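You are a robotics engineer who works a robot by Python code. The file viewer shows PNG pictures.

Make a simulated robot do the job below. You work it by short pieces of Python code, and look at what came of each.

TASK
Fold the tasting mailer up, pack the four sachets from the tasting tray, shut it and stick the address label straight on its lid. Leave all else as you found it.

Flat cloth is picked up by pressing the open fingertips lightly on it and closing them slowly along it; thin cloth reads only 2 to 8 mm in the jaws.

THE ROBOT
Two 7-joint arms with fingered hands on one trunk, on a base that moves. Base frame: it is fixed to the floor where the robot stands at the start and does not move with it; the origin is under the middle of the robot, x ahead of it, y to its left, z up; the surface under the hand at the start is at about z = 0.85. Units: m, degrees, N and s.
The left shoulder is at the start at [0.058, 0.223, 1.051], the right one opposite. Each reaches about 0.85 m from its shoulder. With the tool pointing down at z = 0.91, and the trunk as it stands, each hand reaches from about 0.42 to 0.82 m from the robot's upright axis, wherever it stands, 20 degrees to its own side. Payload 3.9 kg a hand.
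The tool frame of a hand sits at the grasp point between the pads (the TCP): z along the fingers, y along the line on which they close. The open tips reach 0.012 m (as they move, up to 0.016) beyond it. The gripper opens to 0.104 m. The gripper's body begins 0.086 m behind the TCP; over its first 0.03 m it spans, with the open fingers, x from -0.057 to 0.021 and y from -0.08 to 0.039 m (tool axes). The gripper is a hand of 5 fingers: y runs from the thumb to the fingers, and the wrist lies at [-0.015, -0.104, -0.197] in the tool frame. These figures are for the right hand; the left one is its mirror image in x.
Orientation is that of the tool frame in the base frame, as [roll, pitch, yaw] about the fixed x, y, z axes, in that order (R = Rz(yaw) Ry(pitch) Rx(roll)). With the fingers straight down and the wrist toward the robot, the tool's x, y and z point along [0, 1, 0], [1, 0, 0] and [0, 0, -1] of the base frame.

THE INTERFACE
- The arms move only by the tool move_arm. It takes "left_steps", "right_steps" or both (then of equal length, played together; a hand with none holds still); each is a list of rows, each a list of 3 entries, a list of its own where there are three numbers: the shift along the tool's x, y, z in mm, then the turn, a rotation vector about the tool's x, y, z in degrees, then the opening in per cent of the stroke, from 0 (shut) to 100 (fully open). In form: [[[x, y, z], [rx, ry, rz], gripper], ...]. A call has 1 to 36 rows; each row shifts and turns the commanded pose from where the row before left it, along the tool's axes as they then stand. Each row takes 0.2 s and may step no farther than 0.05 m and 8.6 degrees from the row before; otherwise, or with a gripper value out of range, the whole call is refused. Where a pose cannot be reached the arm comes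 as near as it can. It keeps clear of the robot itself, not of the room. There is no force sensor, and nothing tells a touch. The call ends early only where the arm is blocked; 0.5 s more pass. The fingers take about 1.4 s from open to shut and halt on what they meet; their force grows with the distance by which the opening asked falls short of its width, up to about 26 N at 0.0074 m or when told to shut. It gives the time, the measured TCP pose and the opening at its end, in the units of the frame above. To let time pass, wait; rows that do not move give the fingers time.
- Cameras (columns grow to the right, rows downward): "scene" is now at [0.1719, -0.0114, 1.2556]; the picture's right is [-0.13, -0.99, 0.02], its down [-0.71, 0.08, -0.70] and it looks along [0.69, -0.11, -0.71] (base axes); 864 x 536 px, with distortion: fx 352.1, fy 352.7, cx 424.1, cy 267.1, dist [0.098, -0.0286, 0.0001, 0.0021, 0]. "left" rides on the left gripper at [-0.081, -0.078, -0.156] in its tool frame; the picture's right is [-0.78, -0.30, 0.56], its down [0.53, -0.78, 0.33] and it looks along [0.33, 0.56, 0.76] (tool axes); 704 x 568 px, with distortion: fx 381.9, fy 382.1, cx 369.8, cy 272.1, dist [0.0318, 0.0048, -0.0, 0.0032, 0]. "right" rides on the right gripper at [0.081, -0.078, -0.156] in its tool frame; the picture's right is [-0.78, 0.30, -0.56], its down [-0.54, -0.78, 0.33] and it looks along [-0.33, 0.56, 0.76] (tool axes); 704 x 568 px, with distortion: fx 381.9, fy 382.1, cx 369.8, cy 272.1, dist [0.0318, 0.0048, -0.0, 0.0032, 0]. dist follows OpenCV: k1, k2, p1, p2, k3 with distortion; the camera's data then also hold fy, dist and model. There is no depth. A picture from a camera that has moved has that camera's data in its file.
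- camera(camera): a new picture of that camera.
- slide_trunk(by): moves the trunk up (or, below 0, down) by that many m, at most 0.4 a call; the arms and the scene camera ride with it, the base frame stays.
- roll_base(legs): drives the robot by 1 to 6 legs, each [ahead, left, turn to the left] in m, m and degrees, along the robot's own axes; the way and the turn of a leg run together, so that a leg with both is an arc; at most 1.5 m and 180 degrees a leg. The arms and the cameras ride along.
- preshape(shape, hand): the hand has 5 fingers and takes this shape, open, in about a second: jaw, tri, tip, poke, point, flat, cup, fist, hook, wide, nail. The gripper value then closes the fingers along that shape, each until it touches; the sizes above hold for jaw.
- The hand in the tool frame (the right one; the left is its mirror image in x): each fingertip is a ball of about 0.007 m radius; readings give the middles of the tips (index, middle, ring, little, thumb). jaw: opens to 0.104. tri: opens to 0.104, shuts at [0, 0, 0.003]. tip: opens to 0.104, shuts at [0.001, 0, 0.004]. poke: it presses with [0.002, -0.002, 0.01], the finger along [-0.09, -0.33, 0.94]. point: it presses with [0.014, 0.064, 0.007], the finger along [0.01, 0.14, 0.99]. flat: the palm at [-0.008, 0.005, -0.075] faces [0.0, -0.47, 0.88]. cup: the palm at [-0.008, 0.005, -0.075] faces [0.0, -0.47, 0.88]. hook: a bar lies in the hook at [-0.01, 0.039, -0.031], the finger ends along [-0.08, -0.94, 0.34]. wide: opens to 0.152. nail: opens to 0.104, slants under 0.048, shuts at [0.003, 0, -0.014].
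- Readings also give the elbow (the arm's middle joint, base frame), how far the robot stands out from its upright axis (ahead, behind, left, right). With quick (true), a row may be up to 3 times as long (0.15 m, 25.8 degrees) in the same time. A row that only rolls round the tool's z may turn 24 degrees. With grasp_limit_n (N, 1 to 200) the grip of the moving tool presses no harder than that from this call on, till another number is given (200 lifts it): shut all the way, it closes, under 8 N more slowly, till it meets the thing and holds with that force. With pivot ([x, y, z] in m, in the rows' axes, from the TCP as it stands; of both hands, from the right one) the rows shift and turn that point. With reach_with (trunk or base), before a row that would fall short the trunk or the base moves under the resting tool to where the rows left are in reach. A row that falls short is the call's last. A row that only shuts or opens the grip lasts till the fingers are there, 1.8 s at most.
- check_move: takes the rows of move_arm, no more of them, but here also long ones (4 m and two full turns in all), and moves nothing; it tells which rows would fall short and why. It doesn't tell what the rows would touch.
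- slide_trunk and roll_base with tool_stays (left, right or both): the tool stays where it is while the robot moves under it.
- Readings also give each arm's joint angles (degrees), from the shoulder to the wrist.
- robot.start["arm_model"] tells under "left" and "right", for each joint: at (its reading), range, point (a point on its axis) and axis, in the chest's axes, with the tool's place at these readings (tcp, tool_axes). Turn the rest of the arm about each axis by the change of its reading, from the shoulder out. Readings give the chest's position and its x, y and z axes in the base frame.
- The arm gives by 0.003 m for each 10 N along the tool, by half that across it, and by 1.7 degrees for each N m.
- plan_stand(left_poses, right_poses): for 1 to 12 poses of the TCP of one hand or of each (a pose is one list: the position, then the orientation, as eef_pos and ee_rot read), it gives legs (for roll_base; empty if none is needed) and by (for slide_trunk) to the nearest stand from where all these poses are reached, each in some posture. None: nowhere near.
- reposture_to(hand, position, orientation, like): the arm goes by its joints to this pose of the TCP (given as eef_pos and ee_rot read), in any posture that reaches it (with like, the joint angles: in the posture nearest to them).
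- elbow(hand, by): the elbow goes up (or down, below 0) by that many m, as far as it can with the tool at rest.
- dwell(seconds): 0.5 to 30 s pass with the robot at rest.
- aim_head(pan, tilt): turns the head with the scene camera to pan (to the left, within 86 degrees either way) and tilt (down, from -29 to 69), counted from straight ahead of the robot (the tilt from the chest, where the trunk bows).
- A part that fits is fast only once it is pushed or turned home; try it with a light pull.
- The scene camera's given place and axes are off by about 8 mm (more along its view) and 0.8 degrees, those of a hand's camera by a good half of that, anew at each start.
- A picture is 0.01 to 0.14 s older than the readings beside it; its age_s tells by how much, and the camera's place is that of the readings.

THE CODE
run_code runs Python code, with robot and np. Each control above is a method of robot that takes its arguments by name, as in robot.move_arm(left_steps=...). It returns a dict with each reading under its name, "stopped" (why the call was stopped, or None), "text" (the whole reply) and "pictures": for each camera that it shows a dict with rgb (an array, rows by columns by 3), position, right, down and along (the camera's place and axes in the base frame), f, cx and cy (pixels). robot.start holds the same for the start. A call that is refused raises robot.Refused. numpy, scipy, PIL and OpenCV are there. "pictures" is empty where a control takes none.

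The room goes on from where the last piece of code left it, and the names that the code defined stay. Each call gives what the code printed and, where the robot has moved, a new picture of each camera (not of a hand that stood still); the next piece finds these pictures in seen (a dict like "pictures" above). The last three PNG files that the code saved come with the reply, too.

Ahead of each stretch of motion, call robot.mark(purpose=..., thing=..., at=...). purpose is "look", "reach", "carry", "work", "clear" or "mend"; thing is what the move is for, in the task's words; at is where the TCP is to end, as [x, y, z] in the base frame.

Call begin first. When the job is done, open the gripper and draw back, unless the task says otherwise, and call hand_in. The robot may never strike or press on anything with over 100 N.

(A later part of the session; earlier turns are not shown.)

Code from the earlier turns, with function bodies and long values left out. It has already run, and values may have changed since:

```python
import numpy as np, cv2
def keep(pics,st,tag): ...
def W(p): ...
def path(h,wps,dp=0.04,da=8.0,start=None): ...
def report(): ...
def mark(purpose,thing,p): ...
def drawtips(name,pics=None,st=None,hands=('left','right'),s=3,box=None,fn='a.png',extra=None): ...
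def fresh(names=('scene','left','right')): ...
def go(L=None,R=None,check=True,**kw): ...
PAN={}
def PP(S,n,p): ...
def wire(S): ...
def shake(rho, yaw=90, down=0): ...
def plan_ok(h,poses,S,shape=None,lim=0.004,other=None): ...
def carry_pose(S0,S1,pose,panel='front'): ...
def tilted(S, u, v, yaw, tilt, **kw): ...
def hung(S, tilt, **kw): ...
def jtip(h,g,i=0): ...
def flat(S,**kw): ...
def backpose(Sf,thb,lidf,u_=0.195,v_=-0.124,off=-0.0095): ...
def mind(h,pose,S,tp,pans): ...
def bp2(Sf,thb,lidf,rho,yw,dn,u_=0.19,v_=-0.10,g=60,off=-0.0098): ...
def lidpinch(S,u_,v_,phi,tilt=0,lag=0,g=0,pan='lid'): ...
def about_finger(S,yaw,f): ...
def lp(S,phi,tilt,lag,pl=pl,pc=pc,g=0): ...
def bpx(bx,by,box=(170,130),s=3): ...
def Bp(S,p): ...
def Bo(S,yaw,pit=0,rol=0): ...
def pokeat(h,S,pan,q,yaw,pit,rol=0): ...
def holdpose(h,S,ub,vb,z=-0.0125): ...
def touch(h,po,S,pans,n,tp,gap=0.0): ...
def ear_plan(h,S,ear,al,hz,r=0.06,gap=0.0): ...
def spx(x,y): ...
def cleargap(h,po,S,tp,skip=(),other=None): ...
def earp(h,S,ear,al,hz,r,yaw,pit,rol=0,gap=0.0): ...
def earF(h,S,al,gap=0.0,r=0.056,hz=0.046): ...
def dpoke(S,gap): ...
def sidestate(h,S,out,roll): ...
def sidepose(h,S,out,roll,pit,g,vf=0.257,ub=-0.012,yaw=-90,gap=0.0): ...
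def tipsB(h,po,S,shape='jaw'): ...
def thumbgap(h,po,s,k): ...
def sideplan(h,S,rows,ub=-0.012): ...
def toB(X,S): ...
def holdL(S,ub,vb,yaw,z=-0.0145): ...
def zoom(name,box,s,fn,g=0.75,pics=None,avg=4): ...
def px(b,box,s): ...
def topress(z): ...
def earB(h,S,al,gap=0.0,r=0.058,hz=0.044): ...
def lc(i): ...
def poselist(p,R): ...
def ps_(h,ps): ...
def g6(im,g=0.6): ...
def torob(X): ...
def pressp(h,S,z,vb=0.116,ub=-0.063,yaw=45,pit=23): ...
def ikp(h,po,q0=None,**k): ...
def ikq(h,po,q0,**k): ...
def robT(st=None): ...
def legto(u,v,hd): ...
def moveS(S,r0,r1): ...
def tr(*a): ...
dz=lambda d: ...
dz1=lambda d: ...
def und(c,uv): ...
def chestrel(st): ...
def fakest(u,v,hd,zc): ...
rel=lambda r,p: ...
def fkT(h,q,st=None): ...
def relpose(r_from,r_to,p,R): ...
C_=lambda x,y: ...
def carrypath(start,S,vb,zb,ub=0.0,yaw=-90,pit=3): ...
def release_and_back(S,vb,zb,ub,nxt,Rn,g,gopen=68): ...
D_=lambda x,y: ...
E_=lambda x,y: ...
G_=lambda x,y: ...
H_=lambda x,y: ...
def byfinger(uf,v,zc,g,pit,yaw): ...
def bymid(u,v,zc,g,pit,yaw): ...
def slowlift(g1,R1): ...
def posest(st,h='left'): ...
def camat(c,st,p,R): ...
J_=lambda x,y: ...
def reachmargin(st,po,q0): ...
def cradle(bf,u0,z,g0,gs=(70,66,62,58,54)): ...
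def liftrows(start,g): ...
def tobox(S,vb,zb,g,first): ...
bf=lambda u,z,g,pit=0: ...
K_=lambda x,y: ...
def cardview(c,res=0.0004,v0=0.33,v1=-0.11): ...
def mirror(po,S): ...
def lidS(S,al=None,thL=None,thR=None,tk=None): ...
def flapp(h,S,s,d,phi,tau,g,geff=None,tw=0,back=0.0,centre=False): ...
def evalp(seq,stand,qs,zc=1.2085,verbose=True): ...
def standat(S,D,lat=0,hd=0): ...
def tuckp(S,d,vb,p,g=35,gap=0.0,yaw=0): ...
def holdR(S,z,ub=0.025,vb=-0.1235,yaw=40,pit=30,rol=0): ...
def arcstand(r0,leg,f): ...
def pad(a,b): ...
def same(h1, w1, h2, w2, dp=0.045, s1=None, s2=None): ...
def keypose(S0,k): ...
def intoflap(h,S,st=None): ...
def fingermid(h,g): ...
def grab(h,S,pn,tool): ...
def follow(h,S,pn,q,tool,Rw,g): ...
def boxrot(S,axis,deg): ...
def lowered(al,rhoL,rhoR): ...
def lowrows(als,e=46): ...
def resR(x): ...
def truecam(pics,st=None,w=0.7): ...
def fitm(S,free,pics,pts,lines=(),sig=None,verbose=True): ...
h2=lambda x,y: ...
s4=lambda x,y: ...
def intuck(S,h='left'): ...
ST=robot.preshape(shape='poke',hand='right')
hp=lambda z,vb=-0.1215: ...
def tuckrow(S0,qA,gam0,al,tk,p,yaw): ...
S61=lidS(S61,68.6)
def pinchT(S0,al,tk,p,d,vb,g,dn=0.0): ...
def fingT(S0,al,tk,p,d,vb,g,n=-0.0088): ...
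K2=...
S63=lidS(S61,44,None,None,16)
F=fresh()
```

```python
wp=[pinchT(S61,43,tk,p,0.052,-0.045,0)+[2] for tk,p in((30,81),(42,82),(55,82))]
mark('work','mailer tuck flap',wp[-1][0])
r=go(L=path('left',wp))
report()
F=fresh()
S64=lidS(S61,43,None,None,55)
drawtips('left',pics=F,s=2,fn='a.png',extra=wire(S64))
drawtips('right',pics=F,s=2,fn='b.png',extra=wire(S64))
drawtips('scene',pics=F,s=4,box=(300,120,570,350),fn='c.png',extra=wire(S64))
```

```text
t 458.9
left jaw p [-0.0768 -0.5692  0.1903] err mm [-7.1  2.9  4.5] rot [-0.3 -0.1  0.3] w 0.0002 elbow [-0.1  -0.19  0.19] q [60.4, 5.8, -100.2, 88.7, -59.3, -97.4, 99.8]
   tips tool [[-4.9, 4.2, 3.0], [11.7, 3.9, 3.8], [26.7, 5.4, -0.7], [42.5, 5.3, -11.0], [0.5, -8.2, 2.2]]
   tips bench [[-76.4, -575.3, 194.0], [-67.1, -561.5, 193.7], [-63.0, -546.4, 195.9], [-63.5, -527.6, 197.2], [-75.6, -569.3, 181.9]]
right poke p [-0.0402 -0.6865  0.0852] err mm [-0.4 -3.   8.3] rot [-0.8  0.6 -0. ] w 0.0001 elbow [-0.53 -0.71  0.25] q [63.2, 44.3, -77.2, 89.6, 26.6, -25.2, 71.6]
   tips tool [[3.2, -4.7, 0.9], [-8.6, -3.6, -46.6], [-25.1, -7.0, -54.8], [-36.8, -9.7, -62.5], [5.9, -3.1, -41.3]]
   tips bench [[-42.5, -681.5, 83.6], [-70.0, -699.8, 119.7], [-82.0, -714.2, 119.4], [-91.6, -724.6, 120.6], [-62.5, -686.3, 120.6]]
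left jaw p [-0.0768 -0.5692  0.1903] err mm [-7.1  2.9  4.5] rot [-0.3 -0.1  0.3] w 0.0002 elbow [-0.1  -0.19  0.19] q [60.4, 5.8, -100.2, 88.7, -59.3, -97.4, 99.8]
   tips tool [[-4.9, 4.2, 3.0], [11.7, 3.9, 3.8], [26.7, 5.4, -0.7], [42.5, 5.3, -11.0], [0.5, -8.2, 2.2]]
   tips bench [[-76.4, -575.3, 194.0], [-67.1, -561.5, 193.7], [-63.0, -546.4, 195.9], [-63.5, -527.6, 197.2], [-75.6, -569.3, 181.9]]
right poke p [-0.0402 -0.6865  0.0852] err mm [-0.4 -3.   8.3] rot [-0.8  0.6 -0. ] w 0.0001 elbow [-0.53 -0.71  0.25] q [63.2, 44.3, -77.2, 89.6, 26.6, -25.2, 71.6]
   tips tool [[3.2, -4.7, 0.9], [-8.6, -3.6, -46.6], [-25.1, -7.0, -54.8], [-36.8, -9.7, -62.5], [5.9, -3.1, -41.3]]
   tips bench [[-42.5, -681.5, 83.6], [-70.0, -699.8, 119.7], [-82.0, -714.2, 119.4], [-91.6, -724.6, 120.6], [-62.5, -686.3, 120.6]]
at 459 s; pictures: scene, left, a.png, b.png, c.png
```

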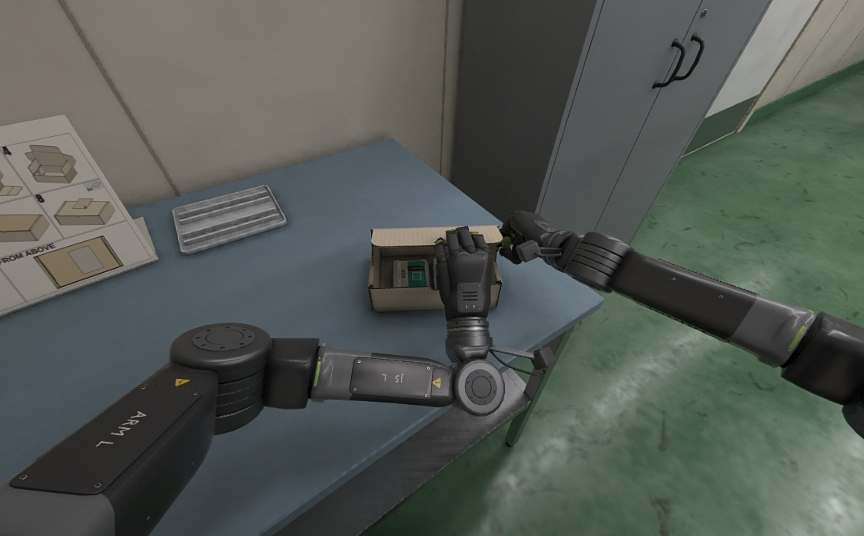

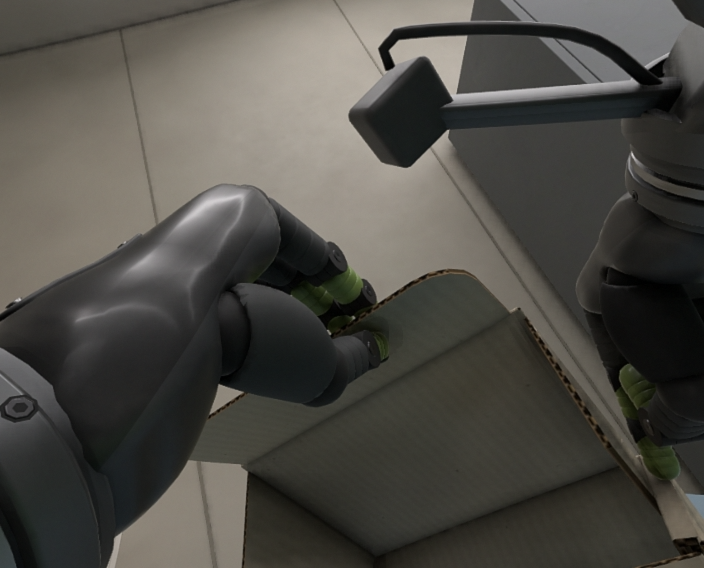

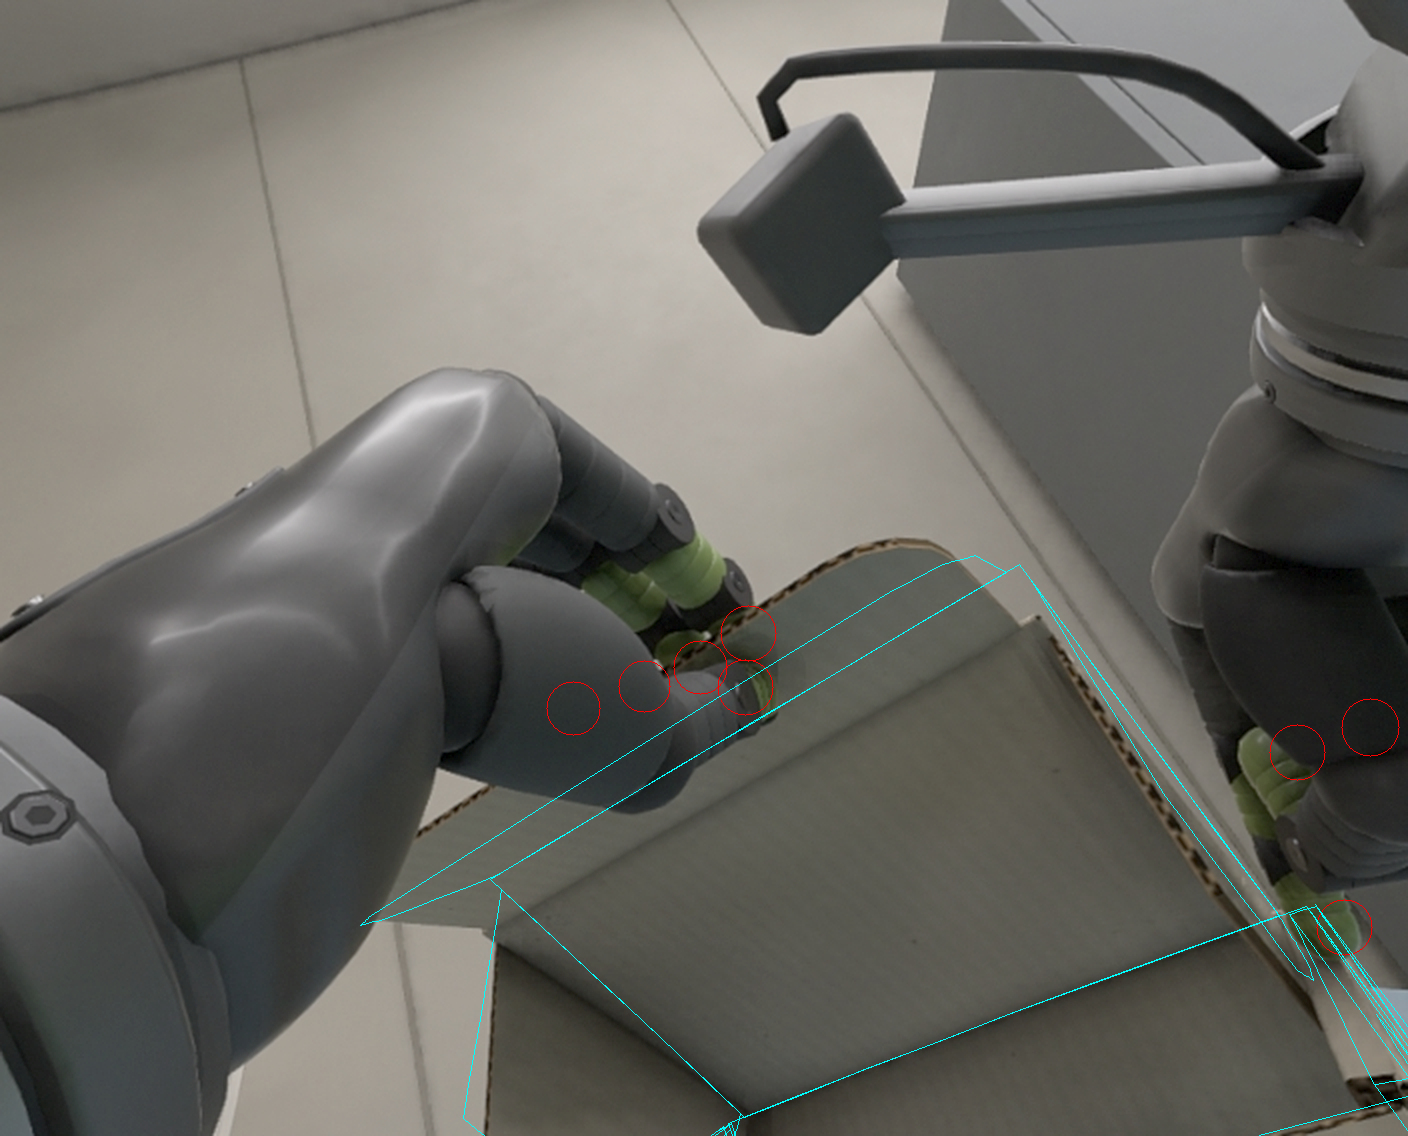

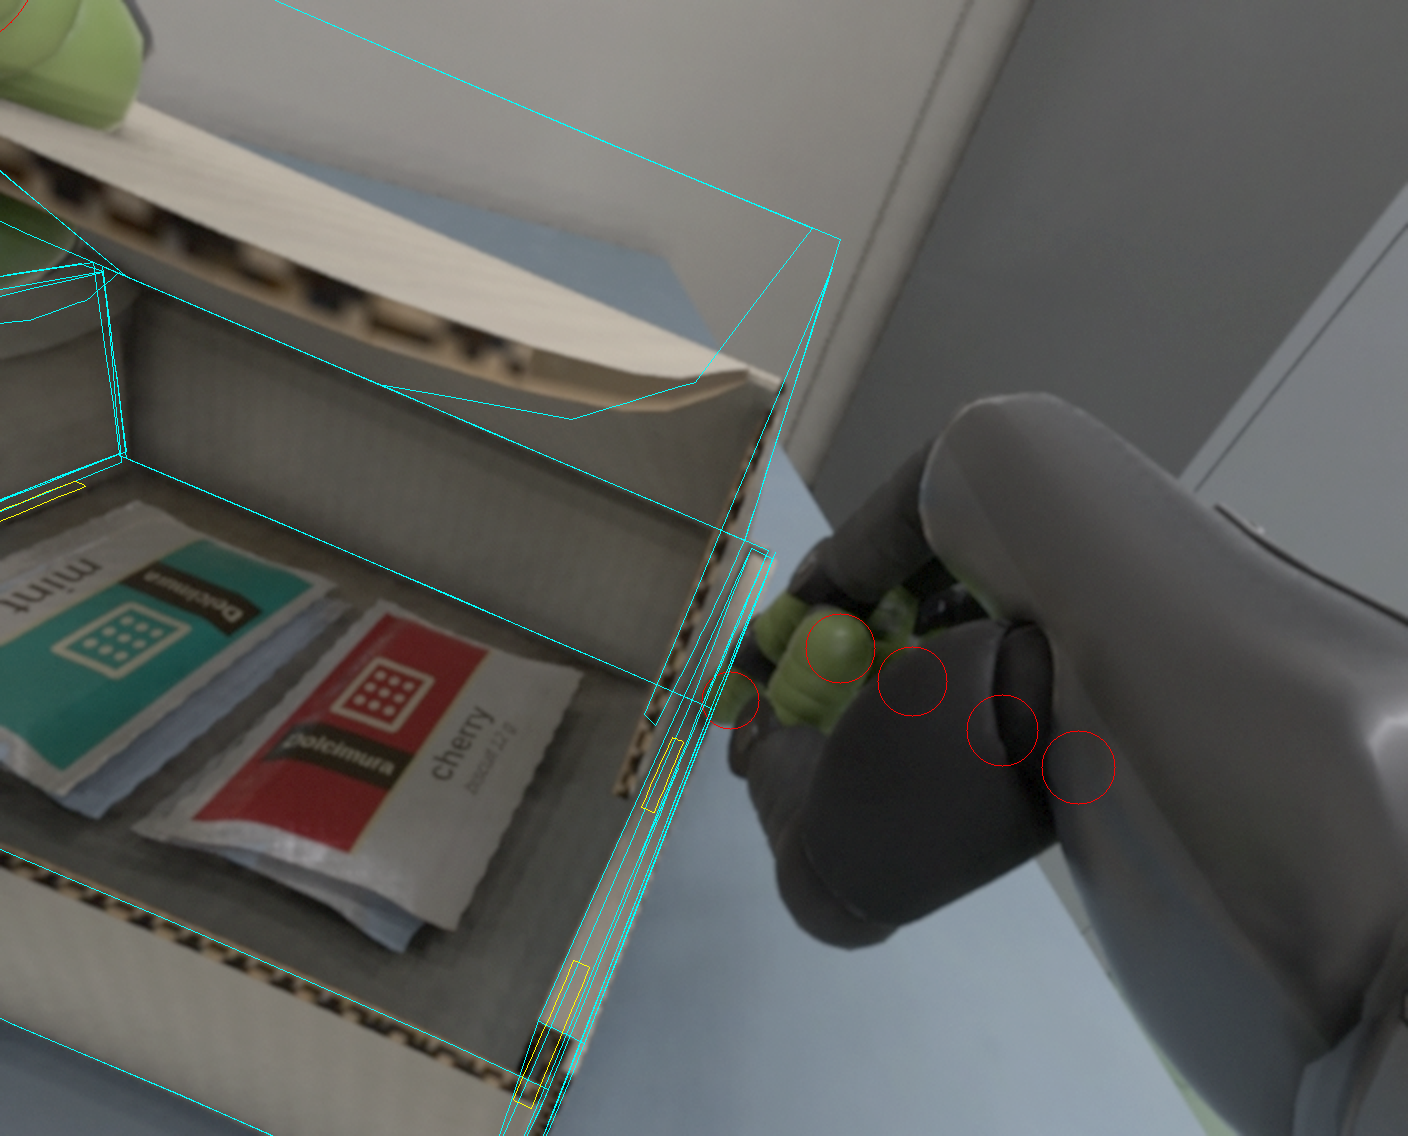

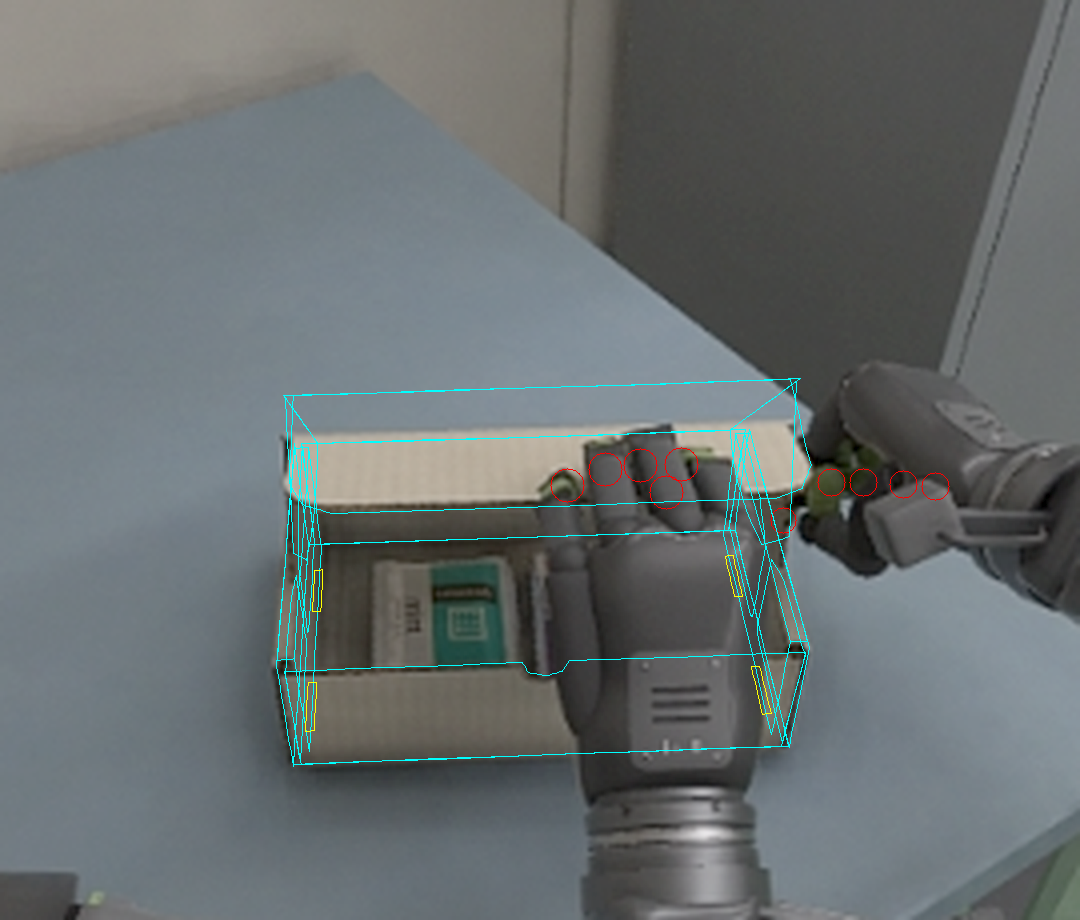

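```python
print(PAN['tuck']['poly'], PAN['lid']['poly'])
for al,tk in((52,24),):
    S64=lidS(S61,al,None,None,tk)
drawtips('left',pics=F,s=2,fn='a.png',extra=wire(S64))
drawtips('right',pics=F,s=2,fn='b.png',extra=wire(S64))
drawtips('scene',pics=F,s=4,box=(300,120,570,350),fn='c.png',extra=wire(S64))
print(np.round(intuck(S64),4) if intuck(S64) is not None else None)
```

```text
[[ 0.309  -0.1078  0.    ]
 [ 0.359  -0.1078  0.    ]
 [ 0.371  -0.102   0.    ]
 [ 0.376  -0.09    0.    ]
 [ 0.376   0.09    0.    ]
 [ 0.371   0.102   0.    ]
 [ 0.359   0.1078  0.    ]
 [ 0.309   0.1078  0.    ]] [[ 0.1545 -0.112   0.    ]
 [ 0.309  -0.112   0.    ]
 [ 0.309   0.112   0.    ]
 [ 0.1545  0.112   0.    ]]
[[ 45.9 -52.1 -10.5]
 [ 45.  -35.5 -10.4]
 [ 49.6 -20.5 -11.5]
 [ 59.8  -4.7 -10.4]
 [ 45.3 -46.7   1.9]]
at 459 s; pictures: a.png, b.png, c.png
```

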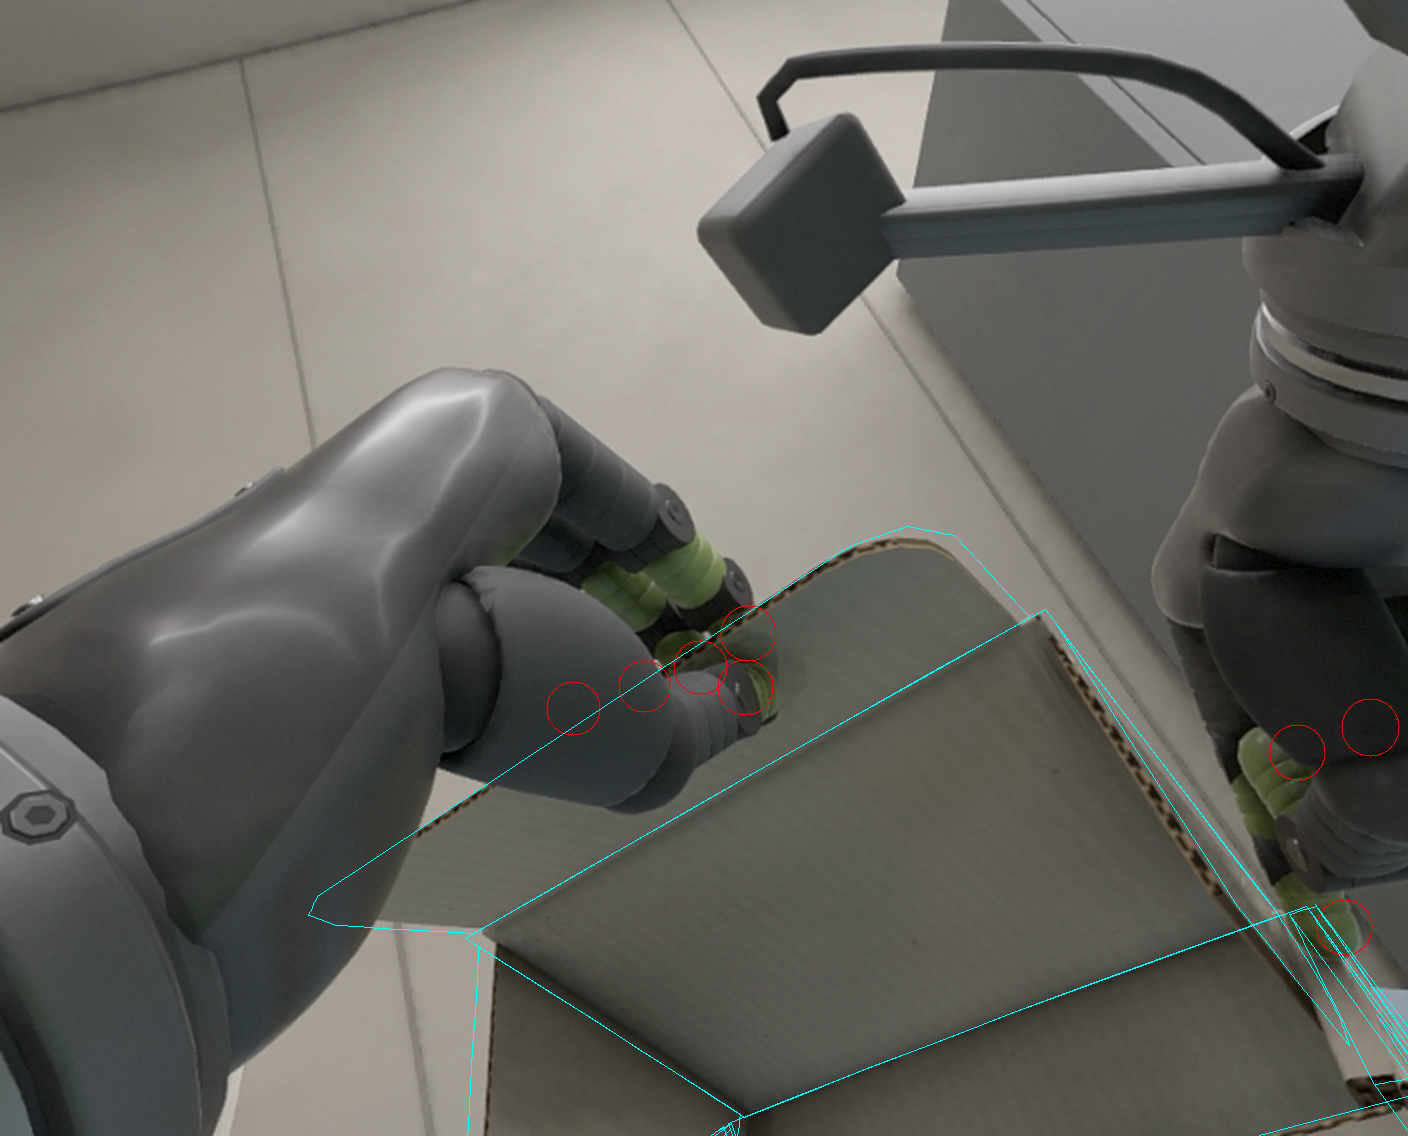

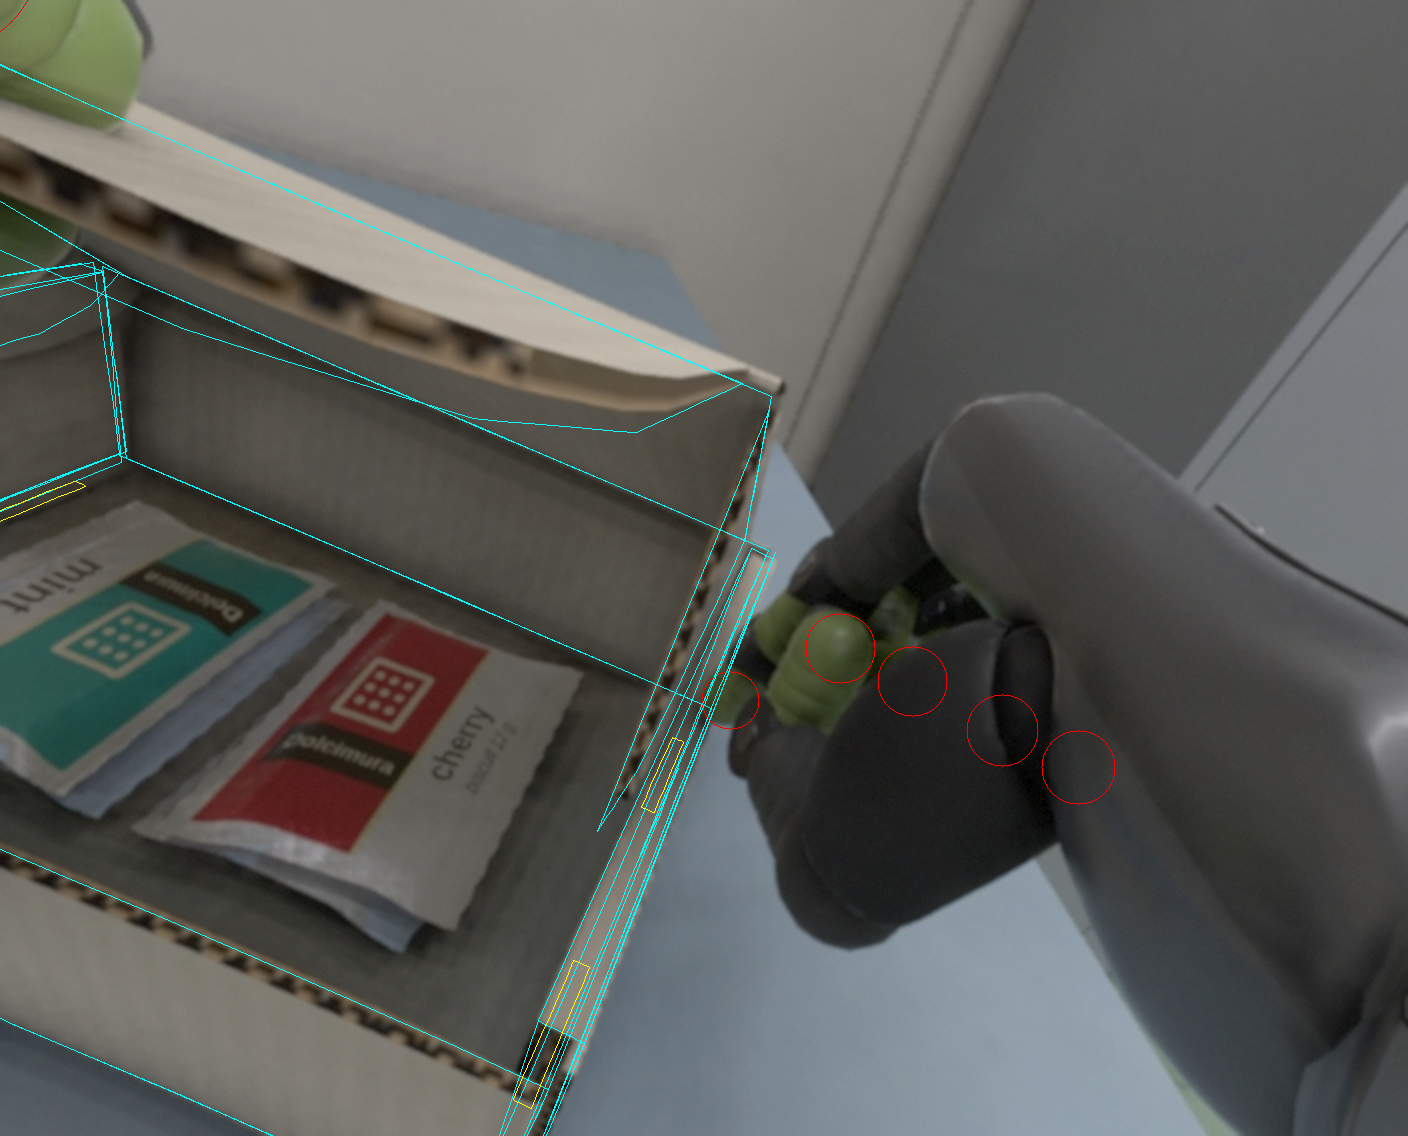

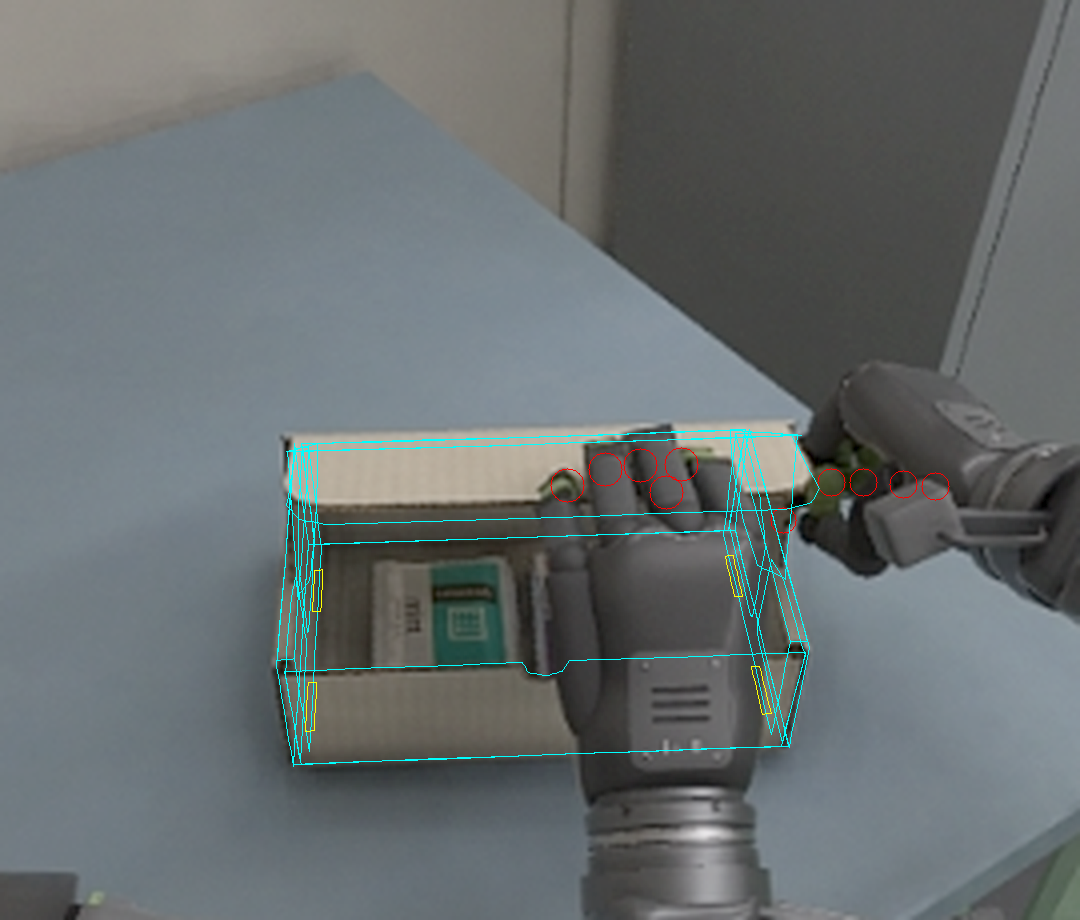

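```python
print(PAN['dustL']['poly'])
for al in (25,30,35,40,45,51):
    S=lidS(S61,al,None,None,24)
    P=np.array([toB(W(PP(S,'dustL',q)),S) for q in PAN['dustL']['poly']])
    print(al,np.round(P[:,[0,2]]*1000).astype(int).tolist())
print([ (j['range']) for j in robot.start['arm_model']['left']['joints']] if 'joints' in robot.start['arm_model']['left'] else robot.start['arm_model']['left'].keys())
q0=ST['left_joints'] if 'left_joints' in ST else None
print([k for k in ST.keys()])
```

```text
[[0.157  0.112  0.    ]
 [0.16   0.126  0.    ]
 [0.17   0.141  0.    ]
 [0.19   0.159  0.    ]
 [0.222  0.1786 0.    ]
 [0.28   0.1786 0.    ]
 [0.303  0.112  0.    ]]
25 [[79, 80], [65, 77], [47, 79], [22, 90], [-9, 111], [-34, 163], [17, 212]]
30 [[78, 80], [65, 75], [47, 77], [21, 85], [-12, 103], [-41, 153], [5, 206]]
35 [[78, 80], [65, 74], [47, 74], [21, 80], [-14, 95], [-47, 142], [-5, 199]]
40 [[78, 80], [65, 73], [48, 71], [21, 75], [-15, 87], [-52, 131], [-16, 191]]
45 [[78, 79], [66, 72], [48, 68], [21, 69], [-15, 78], [-56, 119], [-25, 183]]
51 [[78, 79], [67, 70], [49, 65], [23, 63], [-15, 68], [-60, 105], [-36, 171]]
dict_keys(['at', 'range', 'point', 'axis', 'slides', 'tcp', 'tool_axes'])
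['stopped', 'text', 'time_s', 'left_eef_pos', 'left_ee_rot', 'left_gripper_width', 'left_shape', 'left_fingertips', 'left_joint angles', 'left_elbow', 'right_eef_pos', 'right_ee_rot', 'right_gripper_width', 'right_shape', 'right_fingertips', 'right_joint angles', 'right_elbow', "left joints allow a turn about the tool's z of", 'trunk travel left (down, up)', 'robot x, y, heading', 'stands out', 'chest position', 'chest axes', 'head pan, tilt', 'pictures']
at 459 s; pictures: none, as the robot has not moved
```

```python
print(np.round(robot.start['arm_model']['left']['range'],0))
q0=ST['left_joint angles']
for al,tk,p in((43,55,82),(41,55,88),(40,55,92),(40,55,96),(40,68,92),(40,68,96),(40,80,92)):
    po=pinchT(S61,al,tk,p,0.052,-0.045,0)
    wr=po[0]+po[1]@np.array([0.015,-0.104,-0.197])
    print(al,tk,p,np.round(po[0],3),'wrist',np.round(wr,3),ikq('left',po,q0))
```

```text
[[ -66.  170.]
 [ -23.  147.]
 [-147.  147.]
 [   2.  144.]
 [-164.  164.]
 [-115.  115.]
 [-172.  172.]]
43 55 82 [-0.07  -0.572  0.186] wrist [-0.241 -0.451  0.11 ] (array([ 53.46782767,   6.15906797, -91.50807247,  86.34955709,
       -66.20507714, -90.10176816,  98.26148325]), np.float64(0.0026867538077538036), array([-0.11961846, -0.17810278,  0.1599474 ]), array([-0.24173057, -0.45081294,  0.10981684]), 24.898231837379697)
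41 55 88 [-0.067 -0.574  0.191] wrist [-0.231 -0.458  0.094] (array([ 53.1267003 ,   5.28548742, -92.04412766,  81.56468413,
       -72.34978205, -90.34297562, 102.10360599]), np.float64(0.013292690083144862), array([-0.12337063, -0.18159045,  0.15812399]), array([-0.23085804, -0.45736746,  0.09340951]), 24.657024379596336)
40 55 92 [-0.065 -0.575  0.193] wrist [-0.223 -0.462  0.083] (array([ 54.01814324,   4.44693877, -93.93558173,  77.96992274,
       -74.93411501, -92.05314388, 105.17253677]), np.float64(0.003269734453877509), array([-0.12373137, -0.18711222,  0.16157399]), array([-0.22303329, -0.46209473,  0.08209081]), 22.946856115549892)
40 55 96 [-0.065 -0.575  0.193] wrist [-0.216 -0.466  0.069] (array([ 49.72574654,   3.56824631, -88.81567268,  73.98517621,
       -84.06003969, -89.04653893, 107.42177921]), np.float64(0.002720688422716519), array([-0.13842561, -0.183255  ,  0.14382971]), array([-0.21607072, -0.46629596,  0.06864822]), 25.953461074309445)
40 68 92 [-0.063 -0.576  0.182] wrist [-0.221 -0.463  0.071] (array([ 52.91245169,   3.84925502, -93.86637697,  75.51351778,
       -75.90206017, -91.84893617, 106.96491566]), np.float64(0.003076720255002074), array([-0.12880927, -0.18779949,  0.15654434]), array([-0.22110104, -0.46325967,  0.07053661]), 23.151063831790935)
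40 68 96 [-0.063 -0.576  0.182] wrist [-0.214 -0.468  0.058] (array([ 50.82777122,   2.84146404, -91.85616571,  71.3446431 ,
       -82.11028134, -91.31186144, 109.62823561]), np.float64(0.012246642460012693), array([-0.13794241, -0.18861127,  0.14782297]), array([-0.21413388, -0.46745807,  0.05709233]), 23.68813855950846)
40 80 92 [-0.059 -0.578  0.172] wrist [-0.217 -0.466  0.061] (array([ 50.50194401,   3.23310673, -91.3086252 ,  72.80000074,
       -78.82361692, -89.7859169 , 108.53956954]), np.float64(0.009777723944423751), array([-0.13757257, -0.18615563,  0.14653791]), array([-0.21737842, -0.46550062,  0.06057077]), 25.214083098121662)
at 459 s; pictures: none, as the robot has not moved
```

```python
wp=[pinchT(S61,40,55,91,0.052,-0.045,0)+[4]]
mark('work','mailer tuck flap',wp[-1][0])
r=go(L=path('left',wp))
F=fresh()
S64=lidS(S61,46,None,None,36)
drawtips('left',pics=F,s=2,fn='a.png',extra=wire(S64))
drawtips('right',pics=F,s=2,fn='b.png',extra=wire(S64))
drawtips('scene',pics=F,s=4,box=(300,120,570,350),fn='c.png',extra=wire(S64))
```

```text
t 460.3
left jaw p [-0.0696 -0.574   0.1958] err mm [-4.5  0.9  2.4] rot [ 0.1 -0.2  0.7] w 0.0002 elbow [-0.11 -0.19  0.18] q [58.2, 4.8, -99.4, 81.4, -69.2, -96.2, 103.6]
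   tips tool [[-6.1, 3.9, 3.7], [7.0, 4.2, 4.8], [26.7, 5.4, -0.7], [42.3, 4.7, -10.7], [0.5, -8.2, 2.2]]
   tips bench [[-69.6, -581.2, 199.7], [-61.9, -570.6, 200.2], [-56.4, -550.9, 201.5], [-56.8, -532.4, 200.8], [-67.3, -574.7, 187.6]]
right poke p [-0.0381 -0.6851  0.0854] err mm [ 1.6 -1.6  8.5] rot [-0.8  0.6 -0. ] w 0.0001 elbow [-0.53 -0.71  0.25] q [63.3, 44.4, -77.2, 89.7, 26.7, -25.2, 71.6]
   tips tool [[3.2, -4.8, 1.2], [-8.6, -3.6, -46.6], [-25.1, -7.0, -54.8], [-36.8, -9.7, -62.5], [5.9, -3.1, -41.3]]
   tips bench [[-40.4, -680.0, 83.5], [-68.0, -698.4, 119.9], [-79.9, -712.8, 119.6], [-89.6, -723.2, 120.8], [-60.5, -684.9, 120.8]]
at 460 s; pictures: scene, left, a.png, b.png, c.png
```

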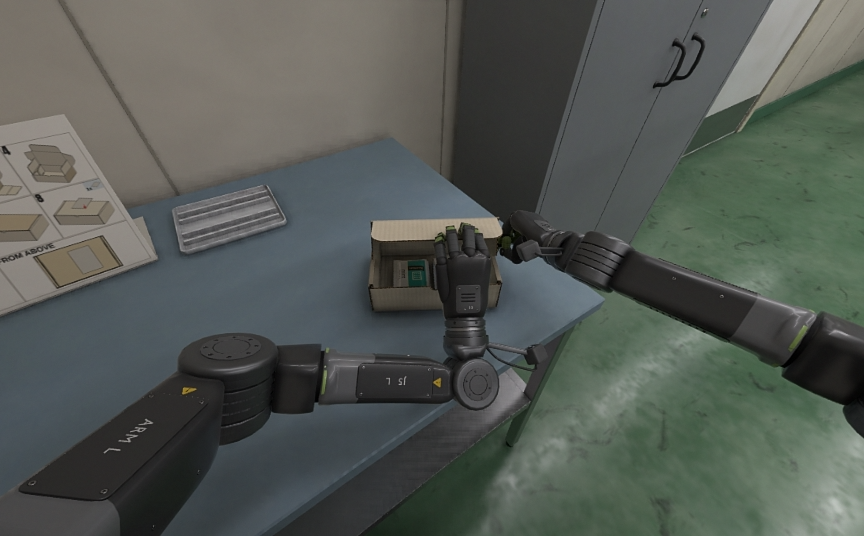

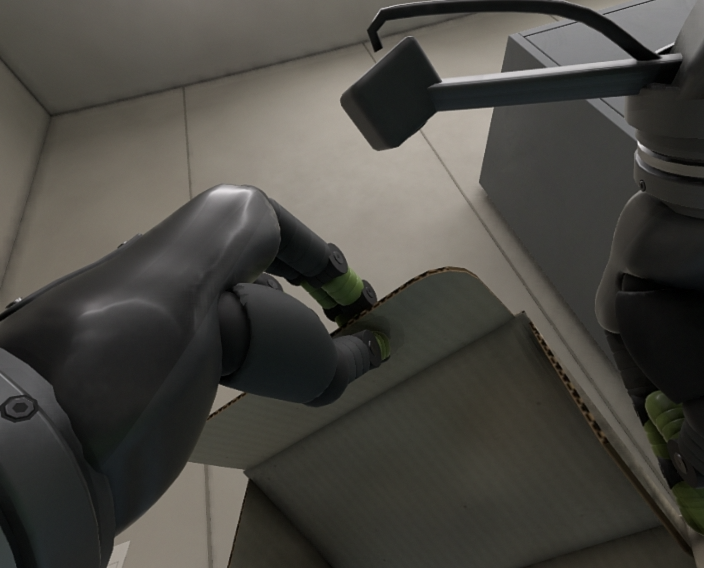

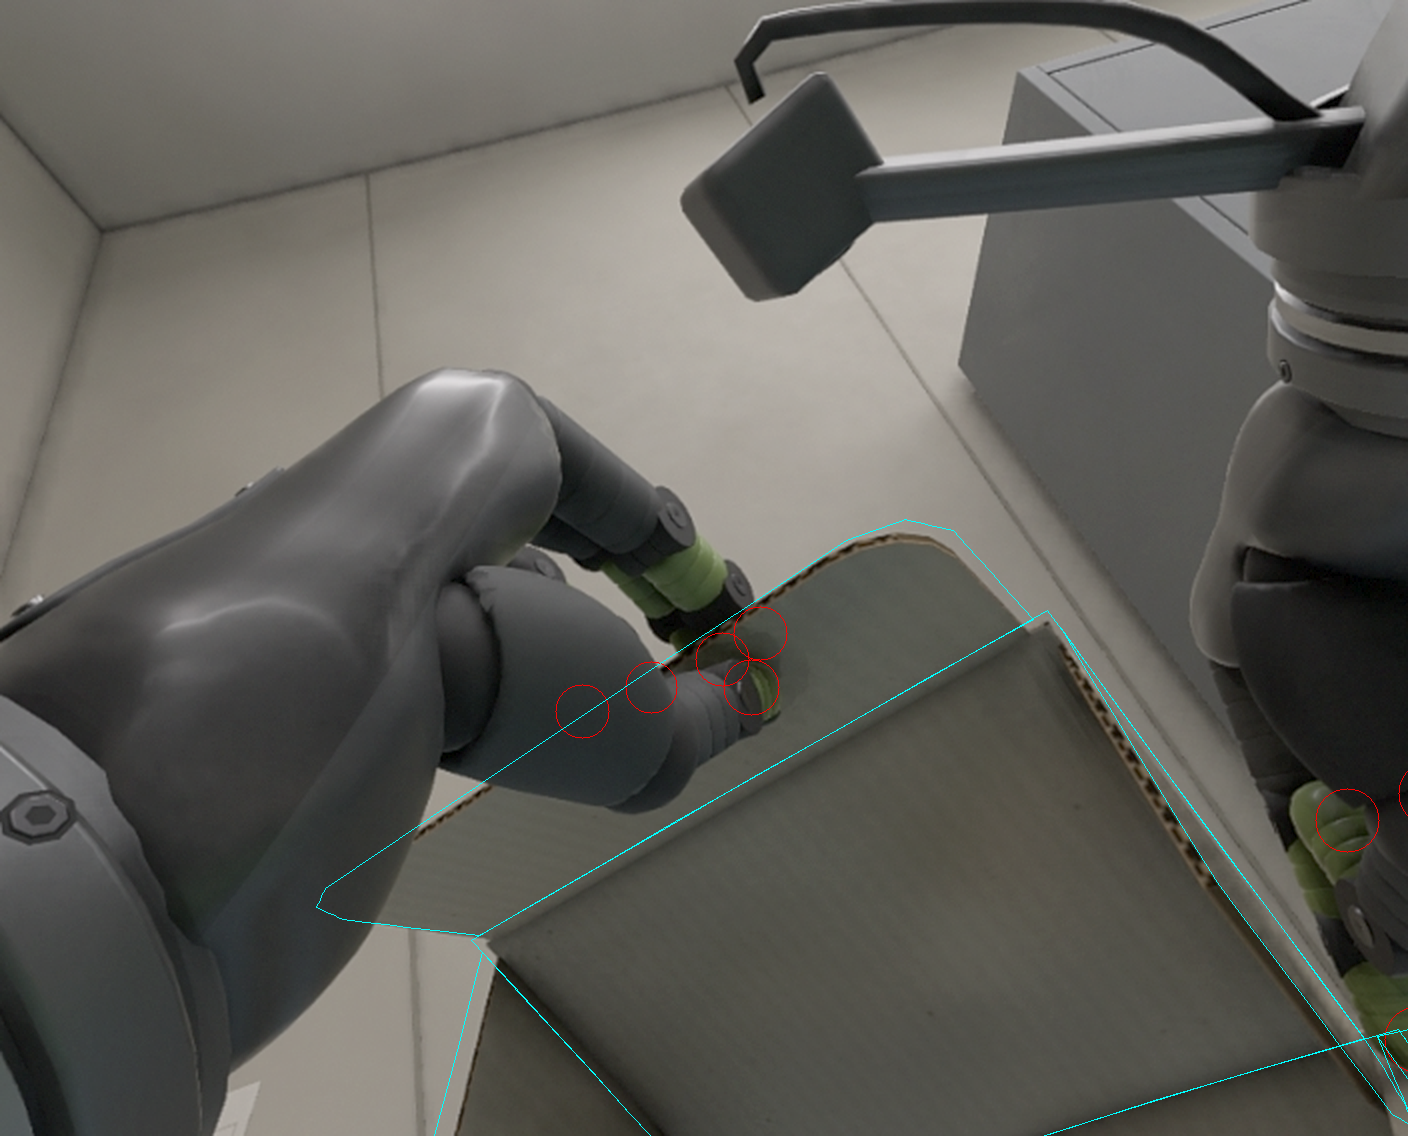

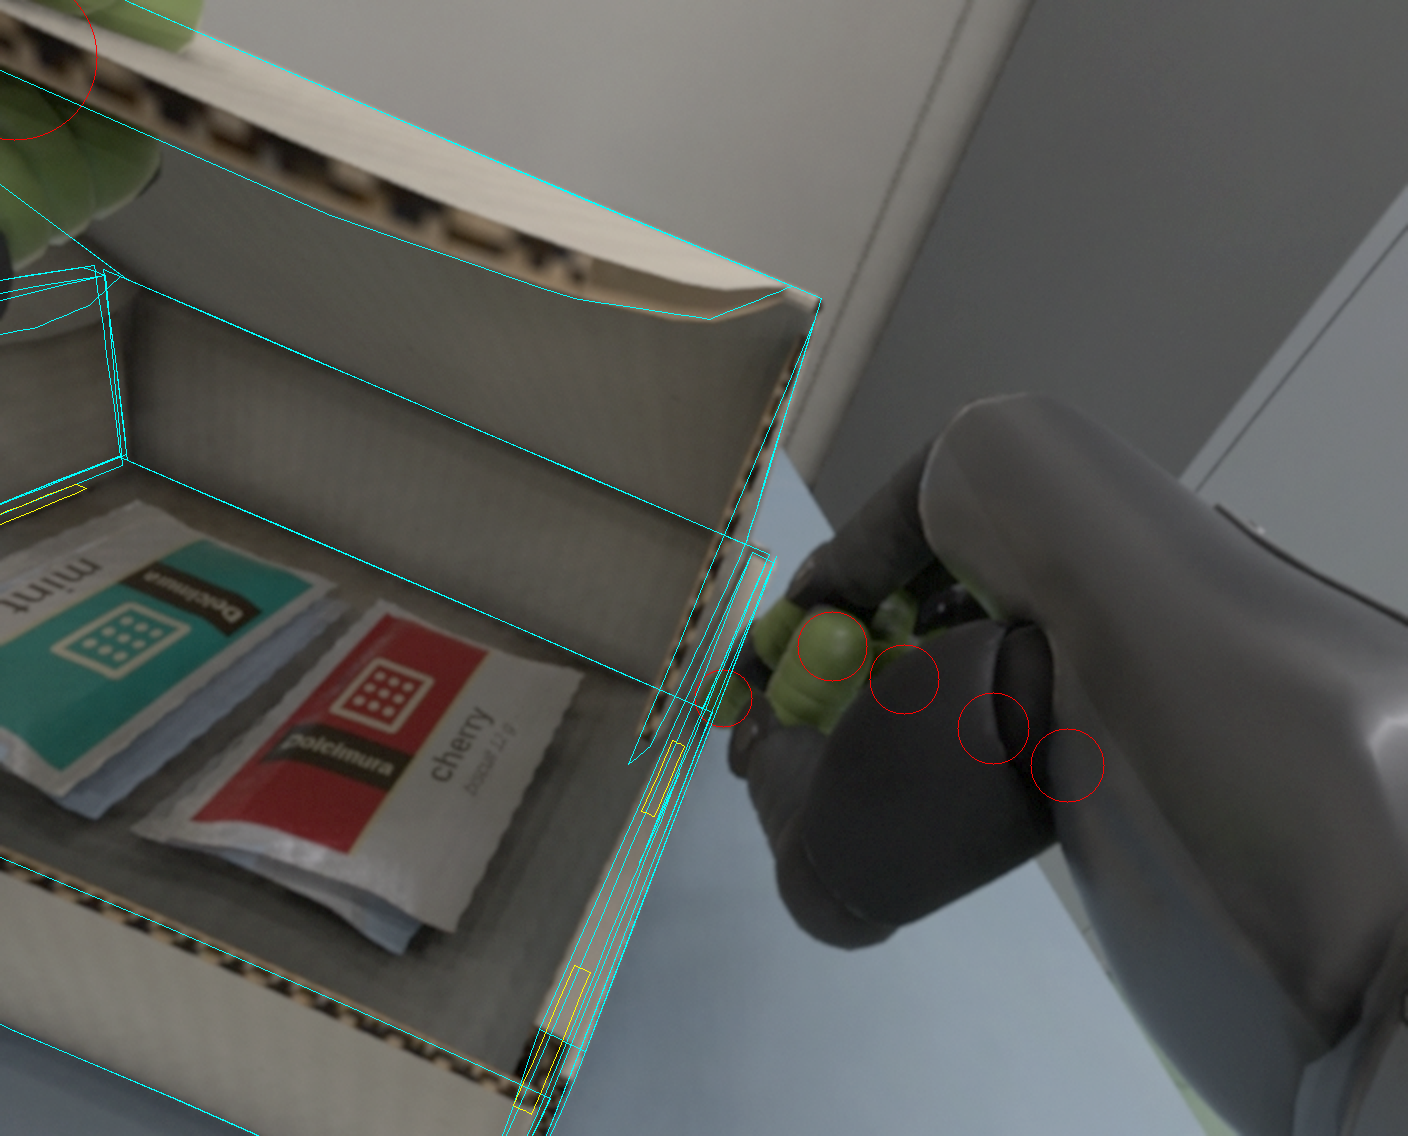

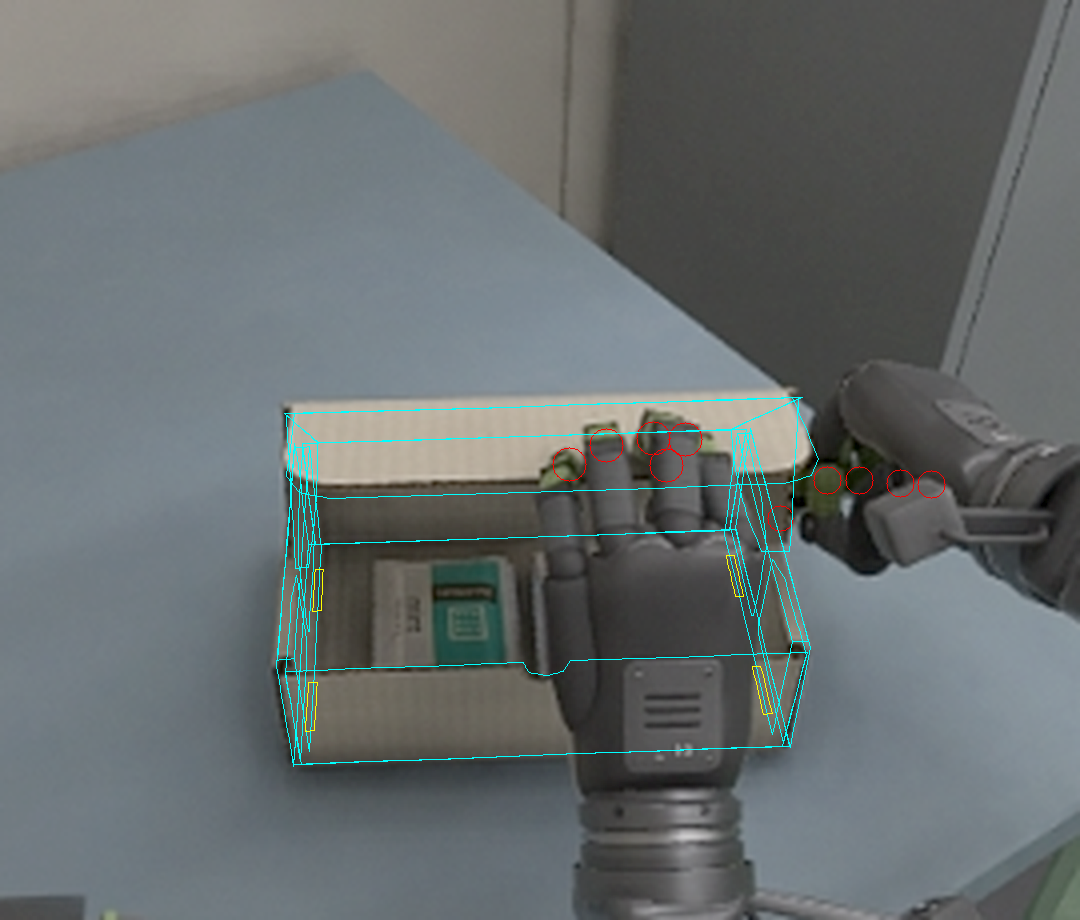

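```python
S65=dict(S61); b=Bp(S61,[0.002,0,0]); S65['u'],S65['v']=b[0],b[1]
wp=[pinchT(S65,al,tk,p,0.050,-0.045,0)+[3] for al,tk,p in((40,67,90),(41,80,86))]
print([np.round(w[0]+w[1]@np.array([0.015,-0.104,-0.197]),3) for w in wp])
mark('work','mailer tuck flap',wp[-1][0])
r=go(L=path('left',wp))
F=fresh()
S66=lidS(S65,44,None,None,66)
drawtips('left',pics=F,s=2,fn='a.png',extra=wire(S66))
drawtips('right',pics=F,s=2,fn='b.png',extra=wire(S66))
drawtips('scene',pics=F,s=4,box=(300,120,570,350),fn='c.png',extra=wire(S66))
print(intuck(S66))
```

```text
[array([-0.221, -0.463,  0.079]), array([-0.224, -0.461,  0.081])]
t 462.1
left jaw p [-0.0629 -0.5764  0.175 ] err mm [-5.4  3.1  4.4] rot [-0.7 -0.3 -0.2] w 0.0002 elbow [-0.11 -0.19  0.17] q [56.5, 4.6, -98.0, 80.2, -66.8, -94.4, 105.0]
   tips tool [[-4.8, 4.2, 3.4], [9.1, 4.9, 3.4], [26.4, 4.4, 0.1], [41.9, 4.3, -13.9], [0.2, -8.5, 2.2]]
   tips bench [[-62.3, -582.4, 179.0], [-55.0, -570.6, 179.7], [-48.8, -554.1, 179.3], [-52.7, -533.6, 179.9], [-61.3, -577.2, 166.4]]
right poke p [-0.0395 -0.6839  0.0857] err mm [ 0.2 -0.4  8.8] rot [-0.8  0.5 -0.2] w 0.0001 elbow [-0.53 -0.72  0.25] q [63.3, 44.4, -77.3, 89.8, 26.8, -25.2, 71.6]
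   tips tool [[1.8, -4.5, 1.9], [-8.6, -3.6, -46.6], [-25.1, -7.0, -54.8], [-36.8, -9.7, -62.5], [5.9, -3.1, -41.3]]
   tips bench [[-41.6, -680.1, 82.8], [-69.4, -697.2, 120.2], [-81.3, -711.6, 119.9], [-90.9, -722.1, 121.2], [-61.9, -683.7, 121.1]]
[[43.4, -51.0, -5.4], [43.0, -37.1, -6.0], [46.2, -19.8, -6.8], [59.1, -4.2, -12.1], [49.5, -46.0, 5.8]]
at 462 s; pictures: scene, left, a.png, b.png, c.png
```

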